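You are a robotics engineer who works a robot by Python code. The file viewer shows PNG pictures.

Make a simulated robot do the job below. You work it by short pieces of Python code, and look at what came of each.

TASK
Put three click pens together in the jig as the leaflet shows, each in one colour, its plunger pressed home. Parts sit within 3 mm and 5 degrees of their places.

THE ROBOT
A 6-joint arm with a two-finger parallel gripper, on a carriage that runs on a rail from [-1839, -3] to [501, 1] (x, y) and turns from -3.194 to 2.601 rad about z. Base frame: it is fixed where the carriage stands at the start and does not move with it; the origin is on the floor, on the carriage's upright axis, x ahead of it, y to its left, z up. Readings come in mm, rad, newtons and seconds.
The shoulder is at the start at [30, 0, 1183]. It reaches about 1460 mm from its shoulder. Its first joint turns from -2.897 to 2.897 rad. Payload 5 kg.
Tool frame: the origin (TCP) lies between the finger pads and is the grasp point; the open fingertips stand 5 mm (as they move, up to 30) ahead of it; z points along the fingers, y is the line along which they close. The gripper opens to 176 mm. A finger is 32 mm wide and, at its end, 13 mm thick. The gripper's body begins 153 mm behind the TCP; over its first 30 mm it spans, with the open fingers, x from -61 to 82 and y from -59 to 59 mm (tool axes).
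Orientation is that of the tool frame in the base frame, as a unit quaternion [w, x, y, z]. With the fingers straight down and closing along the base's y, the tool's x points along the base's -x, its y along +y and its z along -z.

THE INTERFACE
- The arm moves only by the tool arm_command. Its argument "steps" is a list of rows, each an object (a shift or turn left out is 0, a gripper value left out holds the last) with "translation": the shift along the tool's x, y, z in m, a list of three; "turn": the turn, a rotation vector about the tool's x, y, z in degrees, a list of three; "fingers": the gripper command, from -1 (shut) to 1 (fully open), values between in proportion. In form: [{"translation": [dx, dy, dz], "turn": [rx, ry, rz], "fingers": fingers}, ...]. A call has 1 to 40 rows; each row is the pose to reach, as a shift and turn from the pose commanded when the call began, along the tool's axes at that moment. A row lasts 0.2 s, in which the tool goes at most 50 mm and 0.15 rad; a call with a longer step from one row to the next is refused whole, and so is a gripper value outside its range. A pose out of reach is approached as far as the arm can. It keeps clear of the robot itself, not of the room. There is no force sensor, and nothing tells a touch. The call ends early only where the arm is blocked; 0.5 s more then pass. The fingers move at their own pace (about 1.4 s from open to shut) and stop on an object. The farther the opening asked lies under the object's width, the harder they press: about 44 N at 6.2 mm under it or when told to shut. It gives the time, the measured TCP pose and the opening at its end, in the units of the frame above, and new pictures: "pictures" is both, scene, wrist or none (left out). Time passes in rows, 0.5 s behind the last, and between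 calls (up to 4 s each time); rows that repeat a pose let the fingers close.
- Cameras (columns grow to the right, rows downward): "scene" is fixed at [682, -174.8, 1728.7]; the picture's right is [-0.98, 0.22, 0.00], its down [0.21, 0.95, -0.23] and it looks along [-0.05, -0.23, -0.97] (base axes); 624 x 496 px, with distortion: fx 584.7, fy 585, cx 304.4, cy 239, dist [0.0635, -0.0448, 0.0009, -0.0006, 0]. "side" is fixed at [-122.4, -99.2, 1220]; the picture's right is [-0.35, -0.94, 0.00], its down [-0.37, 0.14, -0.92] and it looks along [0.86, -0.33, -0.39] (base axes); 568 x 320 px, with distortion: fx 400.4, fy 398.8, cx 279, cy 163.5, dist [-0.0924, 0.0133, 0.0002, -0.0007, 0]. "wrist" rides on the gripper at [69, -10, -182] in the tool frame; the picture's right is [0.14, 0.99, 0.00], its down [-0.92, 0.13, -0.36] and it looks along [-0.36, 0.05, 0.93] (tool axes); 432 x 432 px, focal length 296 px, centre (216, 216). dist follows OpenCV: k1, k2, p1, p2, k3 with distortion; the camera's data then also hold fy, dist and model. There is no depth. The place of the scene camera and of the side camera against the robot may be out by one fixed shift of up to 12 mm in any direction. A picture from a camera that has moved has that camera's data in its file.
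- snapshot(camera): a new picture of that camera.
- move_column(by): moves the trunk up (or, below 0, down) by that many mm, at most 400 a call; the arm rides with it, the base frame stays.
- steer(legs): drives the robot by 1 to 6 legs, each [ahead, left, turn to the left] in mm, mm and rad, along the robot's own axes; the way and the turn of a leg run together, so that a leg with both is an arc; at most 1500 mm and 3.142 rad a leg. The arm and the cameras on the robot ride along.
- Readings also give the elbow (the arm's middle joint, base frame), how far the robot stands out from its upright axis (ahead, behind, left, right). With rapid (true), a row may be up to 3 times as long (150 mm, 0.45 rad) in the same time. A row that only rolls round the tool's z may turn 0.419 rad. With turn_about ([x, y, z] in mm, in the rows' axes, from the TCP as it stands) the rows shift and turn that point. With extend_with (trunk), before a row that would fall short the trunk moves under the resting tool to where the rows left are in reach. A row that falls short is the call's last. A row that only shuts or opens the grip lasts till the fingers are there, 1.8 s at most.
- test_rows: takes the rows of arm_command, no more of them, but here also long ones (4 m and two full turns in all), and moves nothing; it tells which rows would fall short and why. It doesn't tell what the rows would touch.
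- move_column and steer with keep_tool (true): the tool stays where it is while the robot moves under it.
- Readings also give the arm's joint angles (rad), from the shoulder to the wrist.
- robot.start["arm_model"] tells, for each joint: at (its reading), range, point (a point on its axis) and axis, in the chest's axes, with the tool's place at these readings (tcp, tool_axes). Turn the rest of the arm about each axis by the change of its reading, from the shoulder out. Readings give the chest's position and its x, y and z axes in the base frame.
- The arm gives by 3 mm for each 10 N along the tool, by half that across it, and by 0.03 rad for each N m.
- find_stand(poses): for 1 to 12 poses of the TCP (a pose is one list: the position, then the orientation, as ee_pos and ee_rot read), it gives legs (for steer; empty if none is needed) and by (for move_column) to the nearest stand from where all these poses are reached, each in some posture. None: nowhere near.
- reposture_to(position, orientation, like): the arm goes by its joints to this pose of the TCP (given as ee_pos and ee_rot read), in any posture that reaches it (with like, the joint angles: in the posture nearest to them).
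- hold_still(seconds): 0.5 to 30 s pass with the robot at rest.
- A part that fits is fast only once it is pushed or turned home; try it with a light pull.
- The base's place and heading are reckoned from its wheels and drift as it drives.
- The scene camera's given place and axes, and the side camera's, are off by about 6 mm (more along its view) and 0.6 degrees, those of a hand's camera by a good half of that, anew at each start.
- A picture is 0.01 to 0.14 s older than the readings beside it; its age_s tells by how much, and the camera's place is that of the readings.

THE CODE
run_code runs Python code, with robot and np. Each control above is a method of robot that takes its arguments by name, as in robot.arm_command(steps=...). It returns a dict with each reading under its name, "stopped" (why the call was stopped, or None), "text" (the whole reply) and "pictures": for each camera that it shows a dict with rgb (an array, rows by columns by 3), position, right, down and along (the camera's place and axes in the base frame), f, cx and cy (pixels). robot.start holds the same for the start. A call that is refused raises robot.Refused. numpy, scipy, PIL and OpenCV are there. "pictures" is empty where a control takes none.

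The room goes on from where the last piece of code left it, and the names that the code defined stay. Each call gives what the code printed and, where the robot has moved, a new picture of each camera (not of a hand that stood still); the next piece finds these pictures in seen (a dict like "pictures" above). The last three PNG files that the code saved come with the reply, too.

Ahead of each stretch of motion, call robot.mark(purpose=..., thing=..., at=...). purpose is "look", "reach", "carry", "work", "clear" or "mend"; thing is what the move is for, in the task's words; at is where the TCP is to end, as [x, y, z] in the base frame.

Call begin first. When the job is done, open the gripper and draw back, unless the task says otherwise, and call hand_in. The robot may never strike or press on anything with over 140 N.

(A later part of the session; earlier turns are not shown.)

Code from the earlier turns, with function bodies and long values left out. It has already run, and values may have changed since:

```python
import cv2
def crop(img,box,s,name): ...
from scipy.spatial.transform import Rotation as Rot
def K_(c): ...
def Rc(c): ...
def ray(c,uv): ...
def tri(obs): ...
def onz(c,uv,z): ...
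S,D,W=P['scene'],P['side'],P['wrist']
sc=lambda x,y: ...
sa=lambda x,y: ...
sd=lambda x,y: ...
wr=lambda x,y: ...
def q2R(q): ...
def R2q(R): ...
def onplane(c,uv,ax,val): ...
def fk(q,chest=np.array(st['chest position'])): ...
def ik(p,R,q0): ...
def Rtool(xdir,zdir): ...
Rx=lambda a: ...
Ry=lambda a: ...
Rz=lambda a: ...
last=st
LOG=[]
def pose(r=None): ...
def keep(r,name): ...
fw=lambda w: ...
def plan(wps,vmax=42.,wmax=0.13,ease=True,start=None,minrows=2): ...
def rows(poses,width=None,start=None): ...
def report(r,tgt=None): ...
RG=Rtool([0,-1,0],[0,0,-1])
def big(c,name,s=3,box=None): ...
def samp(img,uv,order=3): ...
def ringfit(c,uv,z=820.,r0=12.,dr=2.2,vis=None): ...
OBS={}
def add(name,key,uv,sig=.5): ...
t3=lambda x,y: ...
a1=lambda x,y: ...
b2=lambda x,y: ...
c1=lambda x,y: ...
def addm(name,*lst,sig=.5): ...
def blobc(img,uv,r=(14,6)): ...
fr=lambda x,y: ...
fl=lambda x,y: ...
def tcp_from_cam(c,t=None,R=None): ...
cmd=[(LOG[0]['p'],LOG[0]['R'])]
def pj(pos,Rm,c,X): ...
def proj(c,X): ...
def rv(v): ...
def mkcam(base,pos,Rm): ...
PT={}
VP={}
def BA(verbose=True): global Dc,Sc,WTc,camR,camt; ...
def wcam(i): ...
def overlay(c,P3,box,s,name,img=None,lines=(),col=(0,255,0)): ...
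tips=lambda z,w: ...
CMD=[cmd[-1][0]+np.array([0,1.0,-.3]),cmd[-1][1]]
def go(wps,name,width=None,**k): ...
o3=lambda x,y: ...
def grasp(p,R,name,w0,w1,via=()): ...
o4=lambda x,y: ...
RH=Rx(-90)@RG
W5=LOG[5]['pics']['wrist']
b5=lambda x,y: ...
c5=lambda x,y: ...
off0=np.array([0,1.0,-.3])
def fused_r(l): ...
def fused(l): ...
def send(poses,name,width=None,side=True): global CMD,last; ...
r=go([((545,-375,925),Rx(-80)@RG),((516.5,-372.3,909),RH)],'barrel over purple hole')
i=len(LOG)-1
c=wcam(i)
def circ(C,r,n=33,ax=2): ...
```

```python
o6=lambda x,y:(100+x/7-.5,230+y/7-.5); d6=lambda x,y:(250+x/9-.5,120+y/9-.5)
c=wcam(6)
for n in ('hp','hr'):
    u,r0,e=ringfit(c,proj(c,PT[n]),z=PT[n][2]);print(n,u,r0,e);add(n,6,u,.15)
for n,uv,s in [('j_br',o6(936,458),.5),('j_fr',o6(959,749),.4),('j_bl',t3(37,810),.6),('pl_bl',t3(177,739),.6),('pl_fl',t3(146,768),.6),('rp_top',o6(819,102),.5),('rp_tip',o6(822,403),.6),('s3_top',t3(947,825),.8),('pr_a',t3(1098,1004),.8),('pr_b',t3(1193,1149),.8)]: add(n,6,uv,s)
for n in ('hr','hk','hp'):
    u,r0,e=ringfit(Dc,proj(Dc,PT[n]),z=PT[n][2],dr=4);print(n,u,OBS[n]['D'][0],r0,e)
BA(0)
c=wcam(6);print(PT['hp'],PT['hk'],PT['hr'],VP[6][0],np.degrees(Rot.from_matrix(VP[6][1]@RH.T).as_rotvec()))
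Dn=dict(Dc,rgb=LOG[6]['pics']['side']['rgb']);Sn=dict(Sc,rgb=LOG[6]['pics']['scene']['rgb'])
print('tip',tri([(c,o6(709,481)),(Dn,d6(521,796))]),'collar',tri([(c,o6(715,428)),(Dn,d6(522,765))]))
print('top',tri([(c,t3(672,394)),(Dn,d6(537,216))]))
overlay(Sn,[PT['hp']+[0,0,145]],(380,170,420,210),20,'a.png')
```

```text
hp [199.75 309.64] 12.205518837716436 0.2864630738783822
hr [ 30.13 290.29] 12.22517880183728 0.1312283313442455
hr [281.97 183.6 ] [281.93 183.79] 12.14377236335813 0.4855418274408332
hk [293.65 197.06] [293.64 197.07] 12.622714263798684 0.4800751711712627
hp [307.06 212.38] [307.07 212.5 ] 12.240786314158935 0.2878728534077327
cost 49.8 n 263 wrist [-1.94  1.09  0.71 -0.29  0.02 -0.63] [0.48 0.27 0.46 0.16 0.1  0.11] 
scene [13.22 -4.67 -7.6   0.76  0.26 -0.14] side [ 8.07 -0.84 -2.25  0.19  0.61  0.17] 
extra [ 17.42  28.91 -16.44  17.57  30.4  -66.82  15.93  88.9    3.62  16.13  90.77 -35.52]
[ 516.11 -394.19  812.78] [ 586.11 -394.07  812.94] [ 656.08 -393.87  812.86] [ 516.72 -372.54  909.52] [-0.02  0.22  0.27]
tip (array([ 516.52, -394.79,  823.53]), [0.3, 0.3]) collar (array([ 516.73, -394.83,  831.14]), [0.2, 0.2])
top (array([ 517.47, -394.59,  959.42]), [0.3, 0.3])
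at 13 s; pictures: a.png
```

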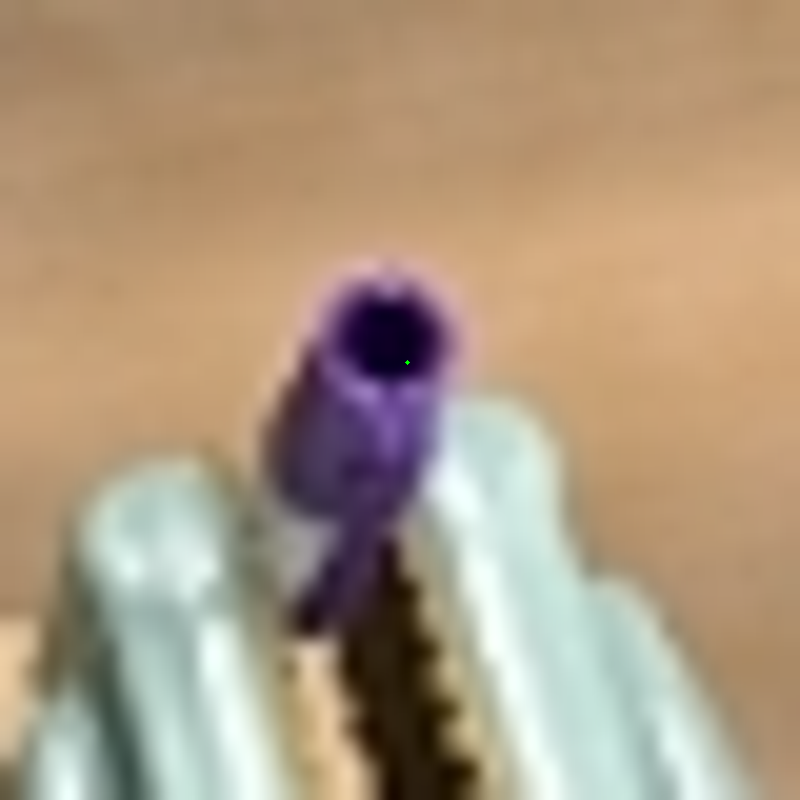

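```python
RHc=Ry(-.25)@RH
p=CMD[0]+[-.7,.6,0]
r=go([(p+[0,0,-8],RHc),(p+[0,0,-45],RHc)],'barrel in purple hole',vmax=14)
big(r['pictures']['side'],'b.png',9,(250,120,370,240))
big(r['pictures']['wrist'],'a.png',5,(120,110,320,330))
```

```text
[7] barrel in purple hole t=14.5 p=[ 515.9  -372.55  863.96] w=8.8 stop=None q=[ 0.08  1.3   0.    2.26 -1.65  1.6   0.42] chest=1183.3
     err=[ 0.1  -0.85 -0.04] rot=[ 0.02 -0.01  0.06]
at 14 s; pictures: scene, wrist, side, b.png, a.png
```

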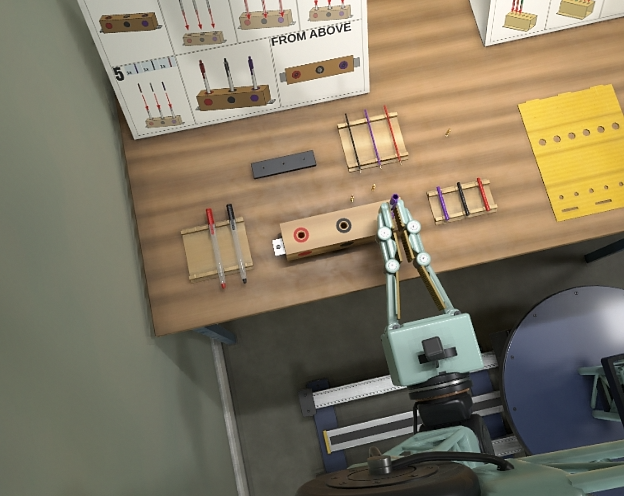

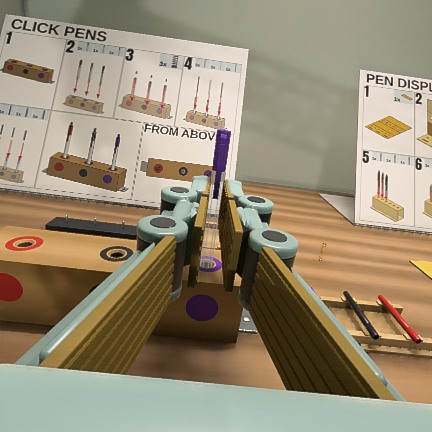

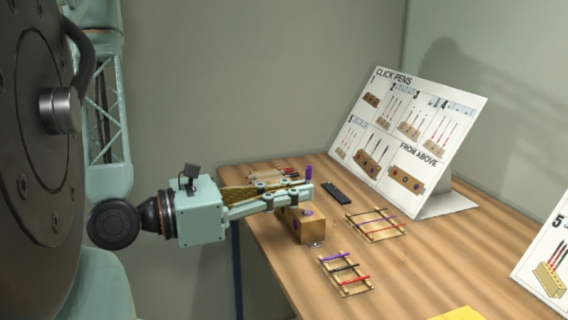

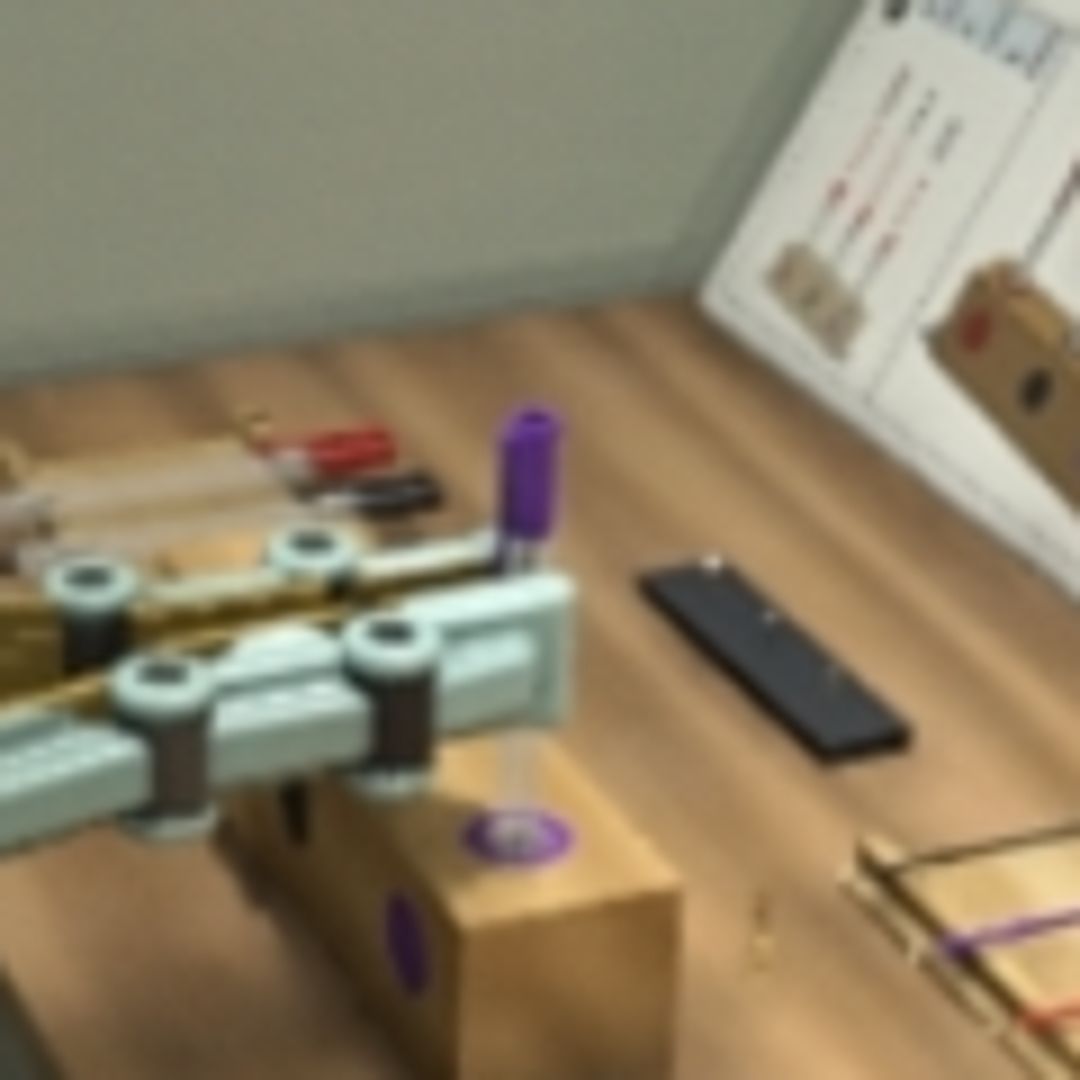

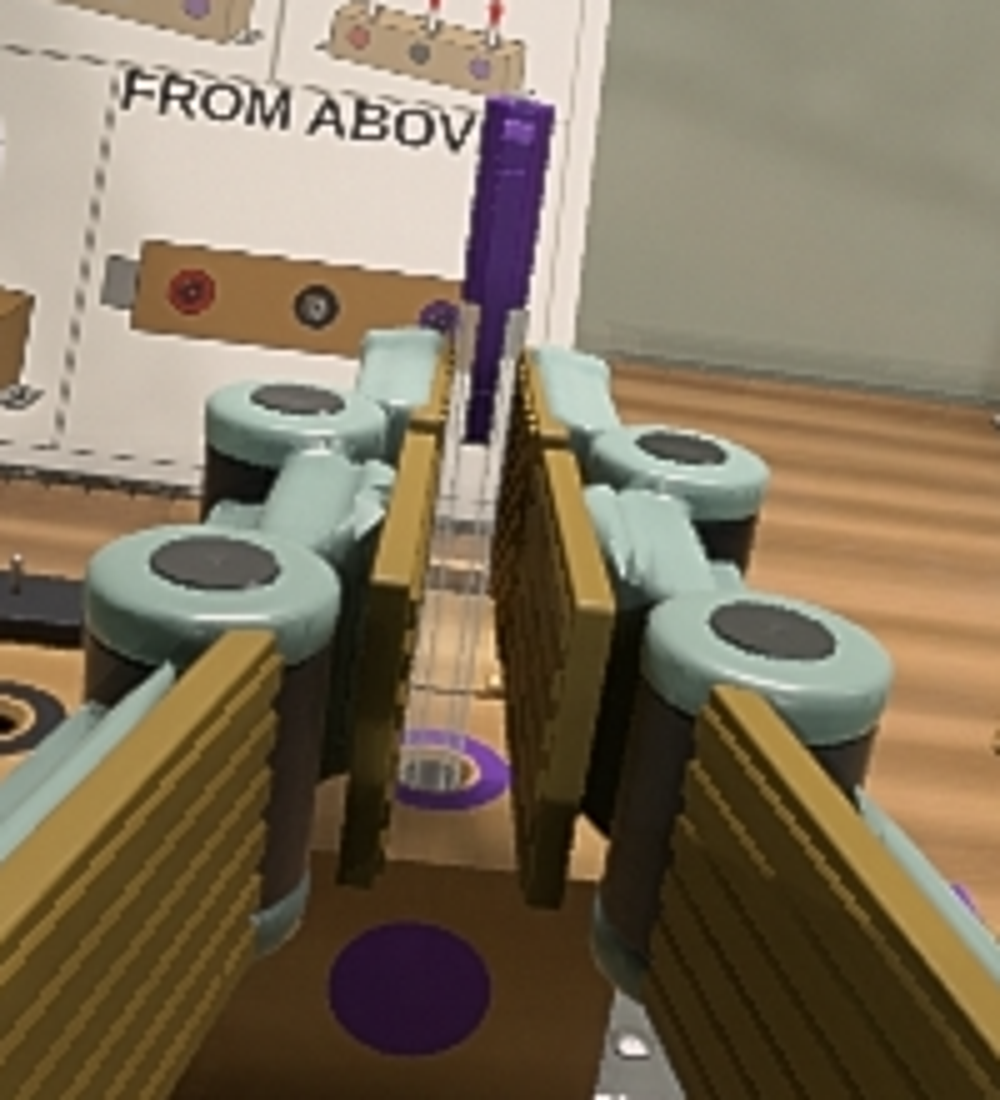

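```python
robot.mark(purpose='clear',thing='purple barrel',at=[545,-335,900])
def release(wps,name,w):
    pl=[(CMD[0],CMD[1])]+plan(wps,start=CMD)
    return send(pl,name,w)
p=CMD[0]
r=release([(p+[0,24,3],RHc),((550,-325,905),Rx(-78)@RG)],'clear of purple barrel',22)
big(r['pictures']['side'],'b.png',9,(250,120,370,240))
big(r['pictures']['wrist'],'a.png',3)
```

```text
[8] clear of purple barrel t=16.4 p=[ 549.79 -325.31  905.8 ] w=21.7 stop=None q=[-0.    1.09  0.    2.31 -1.62  1.37  0.27] chest=1183.2
     err=[-0.21 -0.31  0.8 ] rot=[ 0.05  0.04 -0.03]
at 16 s; pictures: scene, wrist, side, b.png, a.png
```

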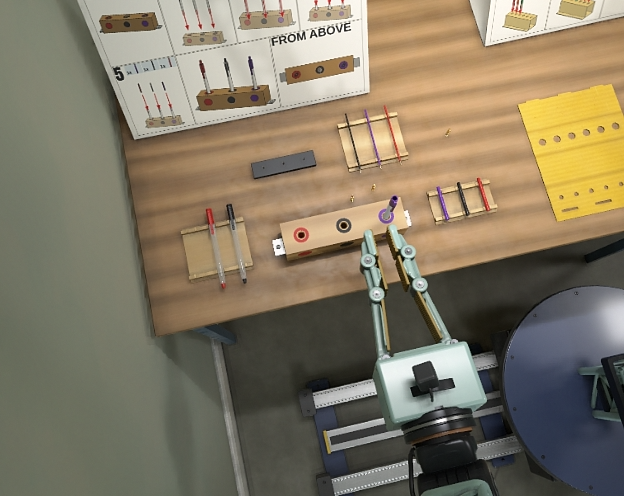

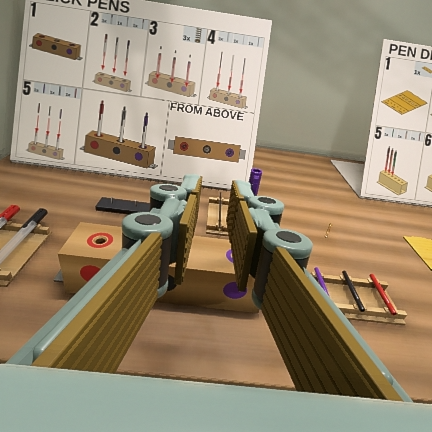

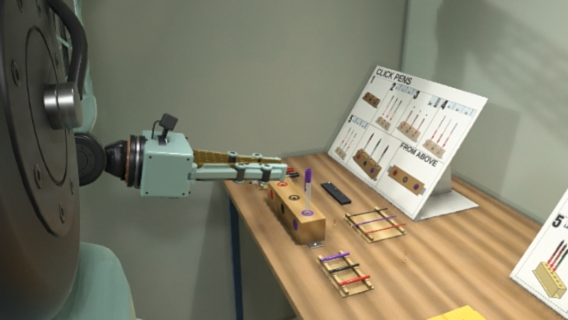

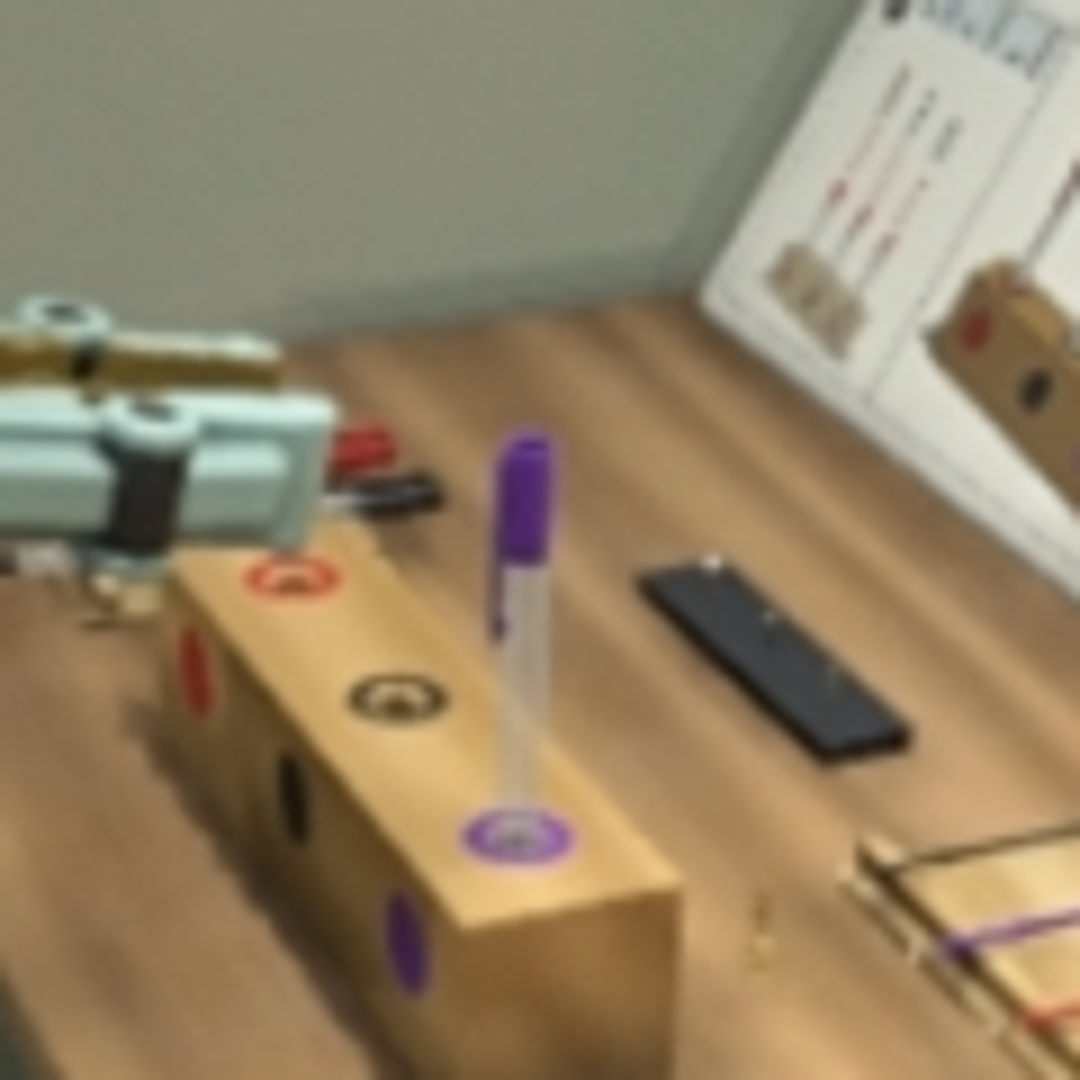

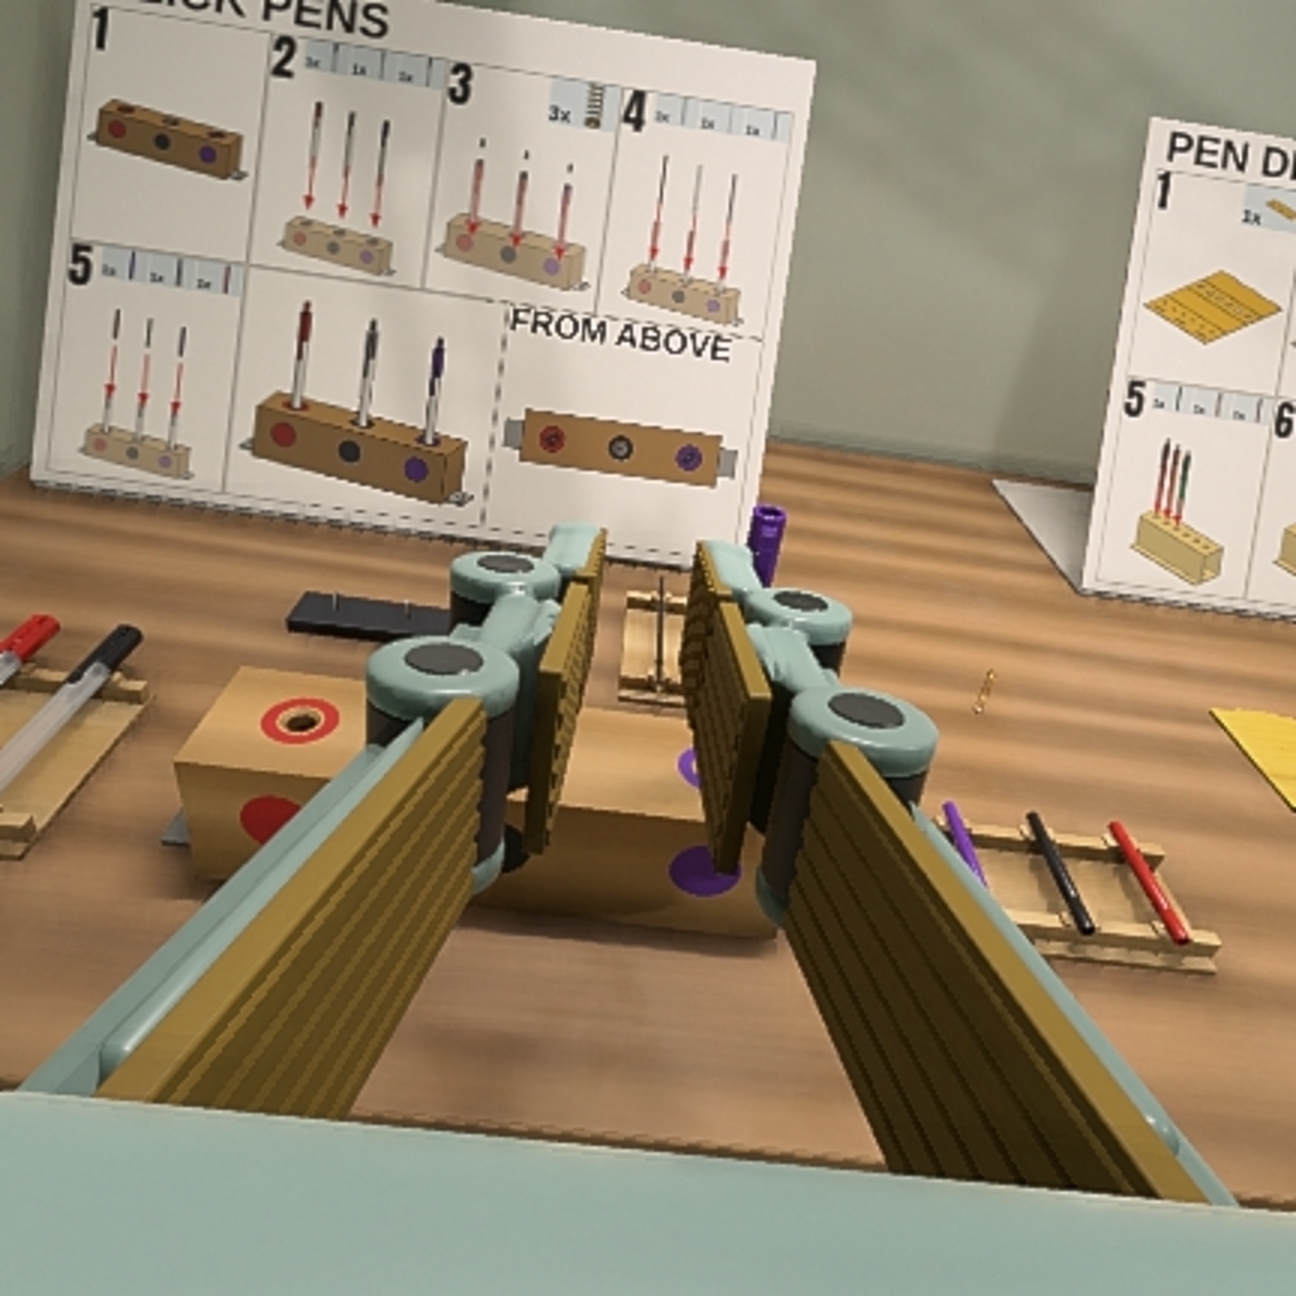

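```python
def shift(imgA,imgB,uv,h=6):
    u,v=[int(round(x)) for x in uv]
    A=cv2.cvtColor(imgA,cv2.COLOR_RGB2GRAY).astype(np.float32)[v-h:v+h+1,u-h:u+h+1];B=cv2.cvtColor(imgB,cv2.COLOR_RGB2GRAY).astype(np.float32)[v-h-3:v+h+4,u-h-3:u+h+4]
    M=np.array([[1,0,3],[0,1,3]],np.float32)
    cc,M=cv2.findTransformECC(A,B,M,cv2.MOTION_TRANSLATION,(3,60,1e-5),None,1);return M[:,2]-3,round(cc,2)
for n in ('bk_top','bk_tip','br_top','br_tip'): print(n,shift(S['rgb'],LOG[8]['pics']['scene']['rgb'],proj(Sc,PT[n])))
c=wcam(8);u,r0,e=ringfit(c,proj(c,PT['hr']),z=PT['hr'][2]);add('hr',8,u,.15)
for n,uv,s in [('j_bl',t3(239,667),.6),('j_fl',t3(175,763),.5),('pl_bl',t3(306,592),.6),('pl_fl',t3(287,620),.6),('rk_top',t3(660,577),.6),('s3_top',t3(992,671),.8),('s3_bot',t3(978,711),.8),('pr_a',t3(1117,827),.8),('pr_b',t3(1183,937),.8),('pk_a',t3(1033,817),.8),('pk_b',t3(1088,927),.8),('pp_a',t3(950,807),.8),('lf_bl',t3(32,484),.8)]: add(n,8,uv,s)
BA(0)
Dn=dict(Dc,rgb=LOG[8]['pics']['side']['rgb']);print('top',tri([(wcam(8),t3(769,512)),(Dn,d6(528,443))]))
print(PT['bk_top'],PT['bk_tip'])
robot.mark(purpose='reach',thing='black barrel',at=[761.2,-429,799])
r=grasp((761.2,-429,799),RG,'grip black barrel',22,5.,via=[((700,-385,900),Rx(-28)@RG),((761.2,-429,835),RG)])
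c=wcam(len(LOG)-1)
overlay(c,[PT['br_top'],PT['bk_top'],PT['bk_tip']],(100,100,340,330),5,'a.png')
```

```text
bk_top (array([-0.  , -0.01], dtype=float32), 1.0)
bk_tip (array([0.02, 0.05], dtype=float32), 1.0)
br_top (array([0.03, 0.01], dtype=float32), 1.0)
br_tip (array([0.02, 0.04], dtype=float32), 1.0)
cost 55.6 n 291 wrist [-1.95  1.08  0.8  -0.3   0.02 -0.64] [0.47 0.27 0.43 0.16 0.1  0.1 ] 
scene [13.39 -4.72 -7.53  0.77  0.24 -0.13] side [ 7.64 -0.83 -2.3   0.19  0.62  0.16] 
extra [ 17.43  28.91 -16.34  17.57  30.41 -66.69  15.93  88.91   3.76  16.13  90.79 -35.38]
top (array([ 516.74, -393.89,  908.8 ]), [0.2, 0.2])
[ 761.55 -480.02  776.96] [ 760.99 -344.04  776.96]
[9] grip black barrel t=20.6 p=[ 761.57 -429.72  798.79] w=8.8 stop=None q=[ 0.53  0.98  0.    1.61 -0.    0.55 -2.1 ] chest=1183.3
     err=[ 0.37 -0.72 -0.21] rot=[-0.08  0.12 -0.02]
at 21 s; pictures: scene, wrist, side, a.png
```

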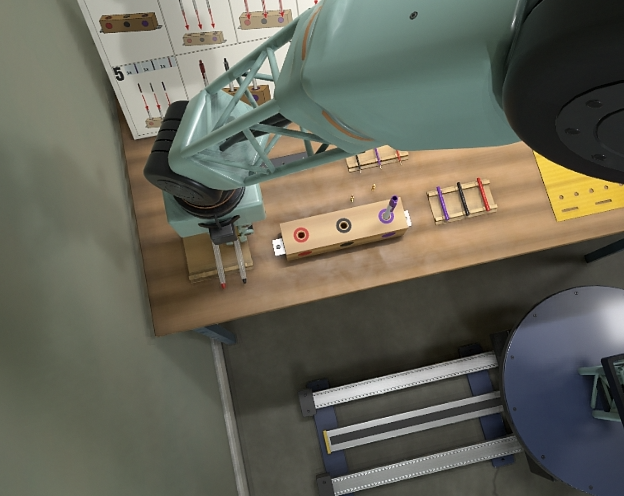

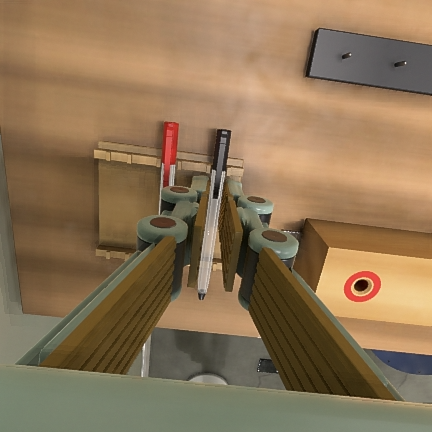

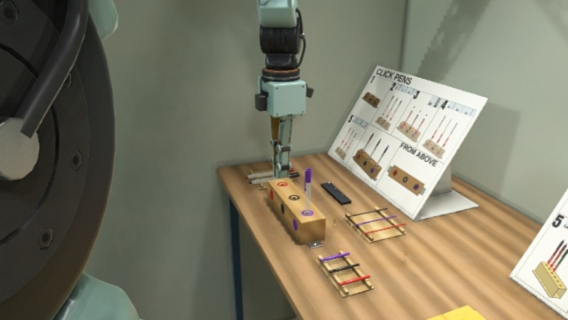

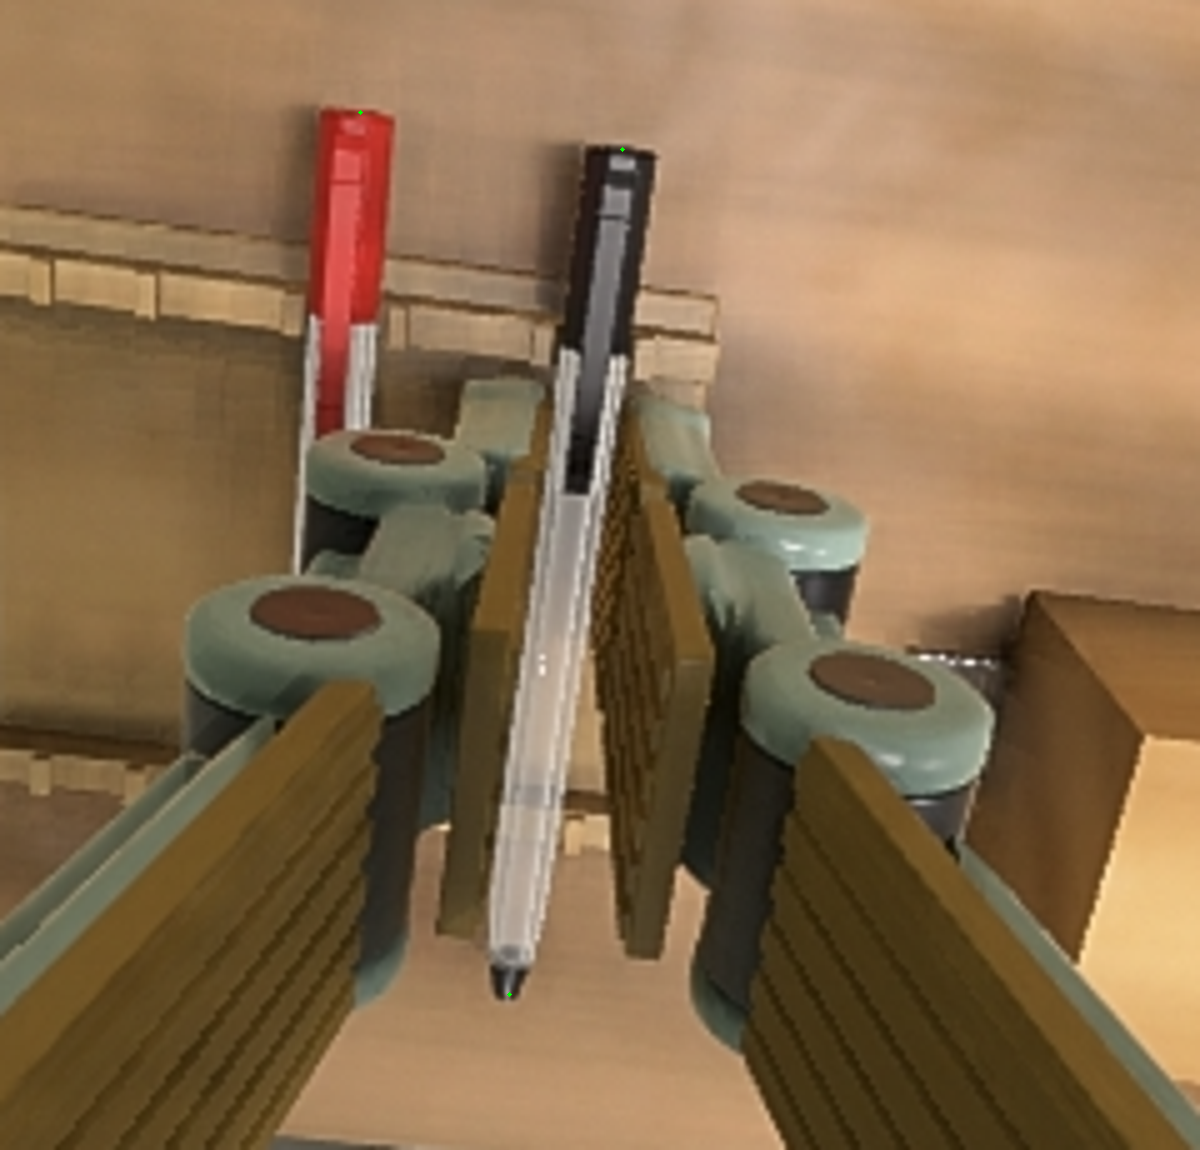

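```python
o9=lambda x,y:(100+x/5-.5,100+y/5-.5)
c=wcam(9);u,r0,e=ringfit(c,proj(c,PT['hr']),z=PT['hr'][2]);add('hr',9,u,.15)
for n,uv,s in [('br_top',o9(357,111),.5),('j_bl',o9(1143,737),.4),('j_bl0',o9(1031,591),.6)]: add(n,9,uv,s)
robot.mark(purpose='carry',thing='black barrel',at=[586,-371.7,860])
r=go([((761.2,-429,835),RG),((735,-412,890),Rx(-20)@RG),((620,-376,925),Rx(-76)@RG),((585.8,-371.7,909),RHc)],'barrel over black hole')
big(r['pictures']['side'],'b.png',9,(250,120,370,240))
i=len(LOG)-1;c=wcam(i)
overlay(c,[PT['hp'],PT['hk']],(100,230,300,370),7,'a.png',lines=[circ(PT['hp'],12),circ(PT['hk'],12)])
```

```text
[10] barrel over black hole t=24.2 p=[ 586.64 -371.48  908.91] w=8.8 stop=None q=[ 0.07  1.2   0.    2.17 -1.64  1.59  0.24] chest=1183.3
     err=[ 0.84  0.22 -0.09] rot=[-0.16 -0.19  0.07]
at 24 s; pictures: scene, wrist, side, b.png, a.png
```

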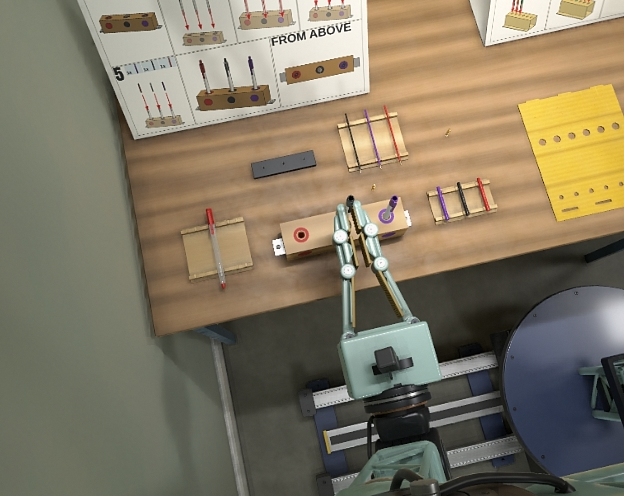

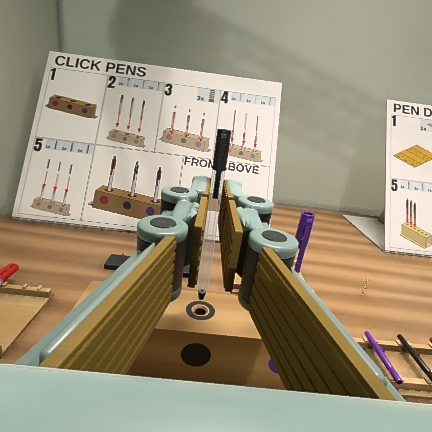

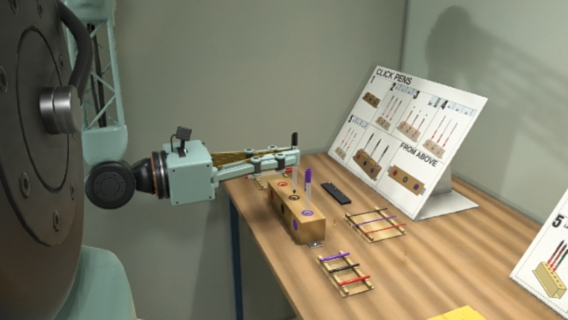

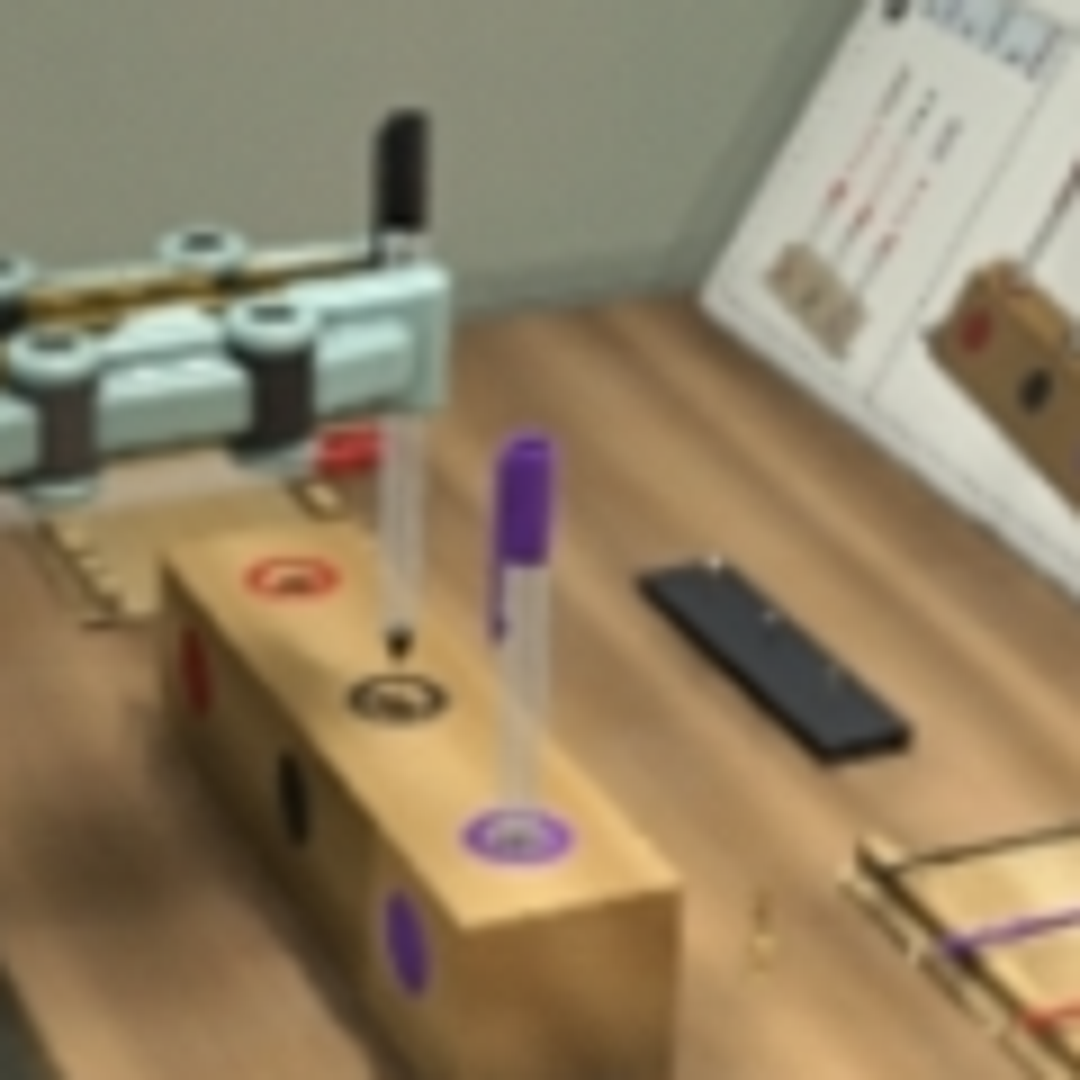

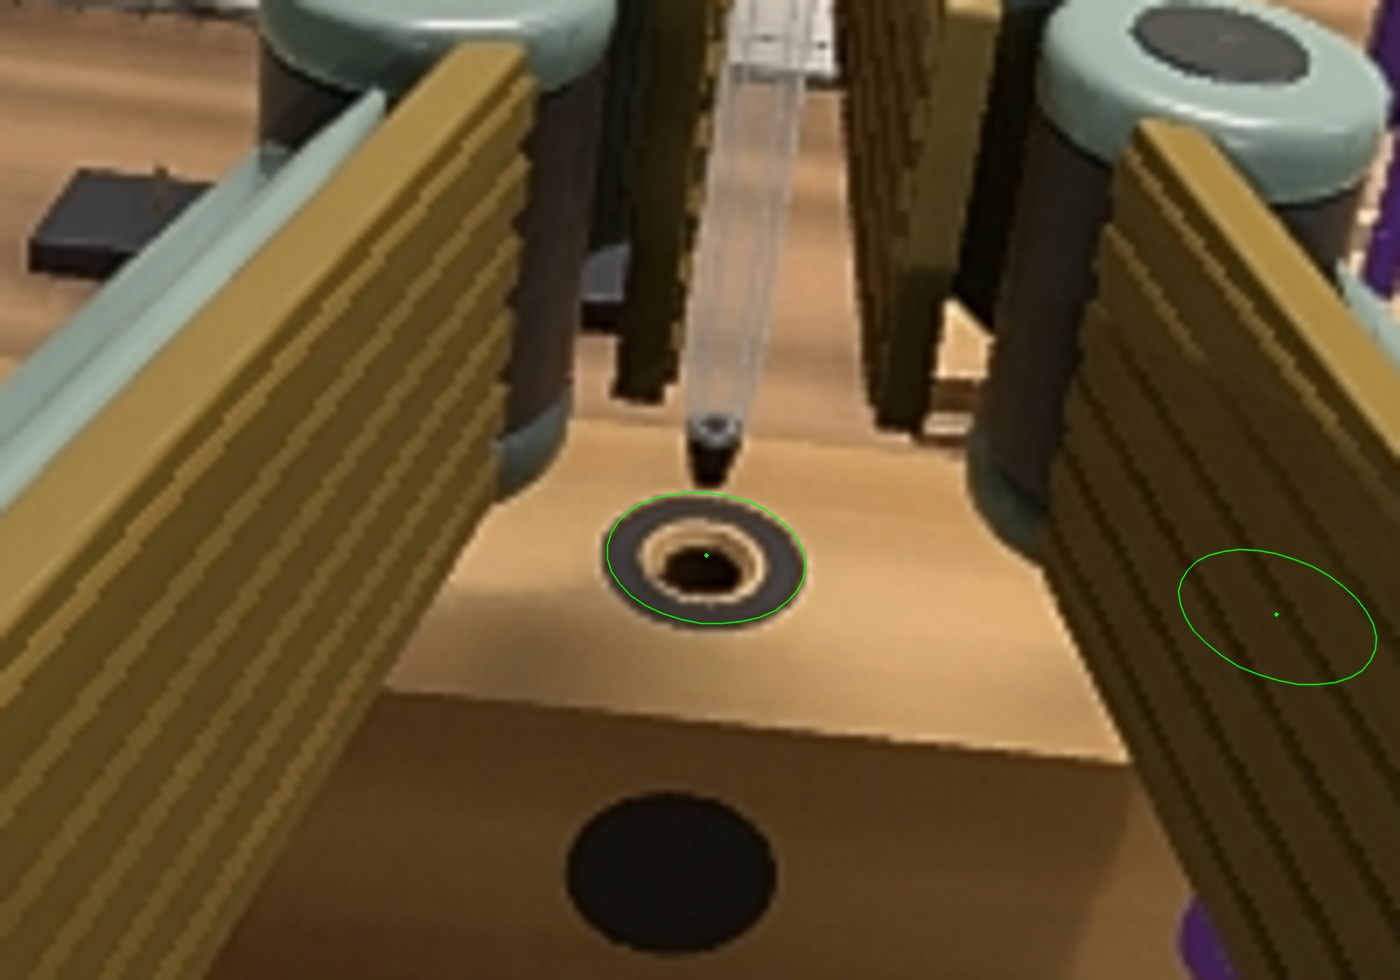

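```python
c=wcam(10);u,r0,e=ringfit(c,proj(c,PT['hk']),z=PT['hk'][2]);add('hk',10,u,.15)
for n,uv,s in [('pl_bl',o6(80,170),.5),('pl_fl',o6(28,241),.5)]: add(n,10,uv,s)
BA(0);c=wcam(10);Dn=dict(Dc,rgb=LOG[10]['pics']['side']['rgb'])
tip=tri([(c,o6(709,480)),(Dn,d6(399,661))]);col=tri([(c,o6(715,428)),(Dn,d6(400,633))]);print(tip,col,PT['hk'],VP[10][0]-CMD[0])
d=PT['hk']-(tip[0]+col[0])/2;d[2]=0;print(d);assert np.linalg.norm(d)<1.5
p=CMD[0]+d
r=go([(p+[0,0,-8],RHc),(p+[0,0,-48],RHc)],'barrel in black hole',vmax=16)
big(r['pictures']['wrist'],'a.png',4,(120,110,320,330))
assert abs(fused_r(LOG[-1])[0][2]-CMD[0][2])<2.5 and not r['stopped']
```

```text
cost 57.7 n 305 wrist [-1.99  1.13  0.99 -0.31  0.04 -0.62] [0.44 0.26 0.37 0.15 0.09 0.1 ] 
scene [13.58 -4.64 -7.74  0.75  0.23 -0.11] side [ 7.48 -1.09 -2.56  0.18  0.65  0.17] 
extra [ 17.45  28.88 -16.31  17.66  30.33 -66.79  15.92  88.87   3.85  16.12  90.74 -35.26]
(array([ 586.57, -394.78,  822.96]), [0.6, 0.6]) (array([ 586.66, -394.92,  830.31]), [0.5, 0.5]) [ 586.15 -394.16  812.44] [ 0.17 -0.15  0.28]
[-0.47  0.69  0.  ]
[11] barrel in black hole t=25.7 p=[ 584.89 -371.77  860.71] w=8.8 stop=None q=[ 0.07  1.28  0.    2.12 -1.64  1.59  0.26] chest=1183.3
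     err=[-0.44 -0.77 -0.29] rot=[-0.01  0.16 -0.1 ]
at 26 s; pictures: scene, wrist, side, a.png
```

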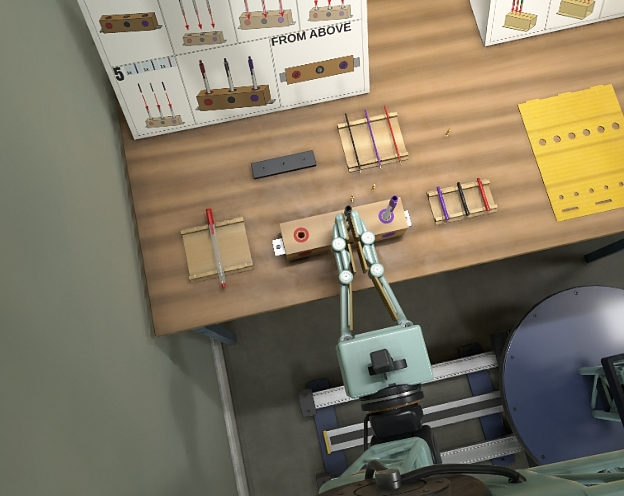

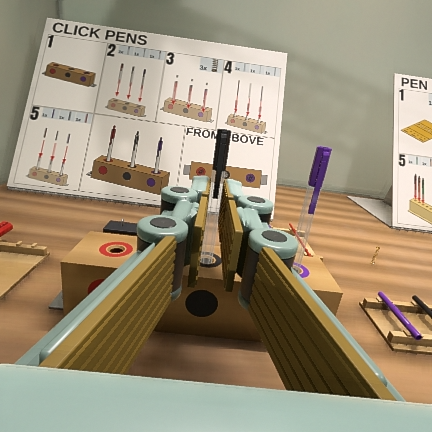

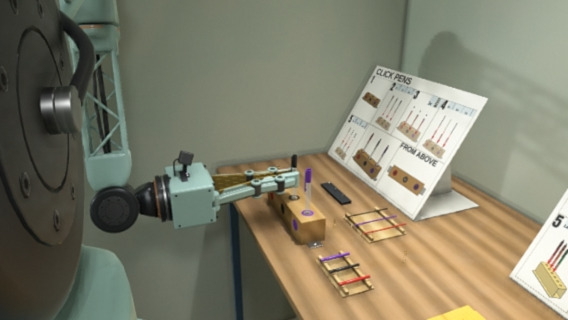

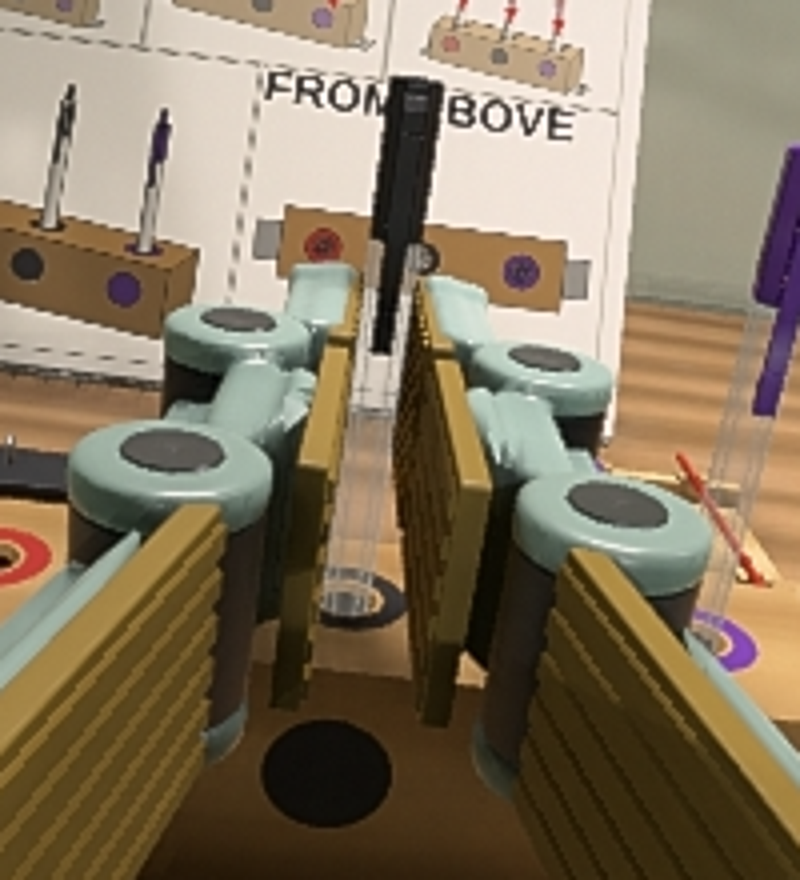

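```python
robot.mark(purpose='clear',thing='black barrel',at=[615,-340,880])
p=CMD[0]
r=release([(p+[0,24,3],RHc),((615,-340,880),Rx(-80)@RG)],'clear of black barrel',22)
big(r['pictures']['side'],'b.png',9,(250,120,370,240))
print(PT['br_top'],PT['br_tip'],[shift(S['rgb'],r['pictures']['scene']['rgb'],proj(Sc,PT[n])) for n in ('br_top','br_tip')])
robot.mark(purpose='reach',thing='red barrel',at=[796.2,-429,799])
r=grasp((796.2,-429,799),RG,'grip red barrel',22,5.,via=[((745,-385,890),Rx(-28)@RG),((796.2,-429,835),RG)])
c=wcam(len(LOG)-1)
overlay(c,[PT['br_top'],PT['br_tip']],(100,100,340,330),5,'a.png')
```

```text
[12] clear of black barrel t=27.0 p=[ 615.74 -341.64  880.93] w=22.5 stop=None q=[ 0.02  1.15  0.    2.14 -1.61  1.4   0.14] chest=1183.3
     err=[ 0.74 -1.64  0.93] rot=[-0.07  0.22 -0.16]
[ 796.59 -480.12  776.86] [ 796.18 -343.56  776.78] [(array([-0.01,  0.04], dtype=float32), 0.99), (array([-0.01,  0.07], dtype=float32), 0.99)]
[13] grip red barrel t=31.5 p=[ 797.06 -429.79  800.07] w=8.9 stop=None q=[ 0.51  1.    0.    1.53 -0.    0.61 -2.08] chest=1183.3
     err=[ 0.86 -0.79  1.07] rot=[-0.18  0.    0.11]
at 32 s; pictures: scene, wrist, side, b.png, a.png
```

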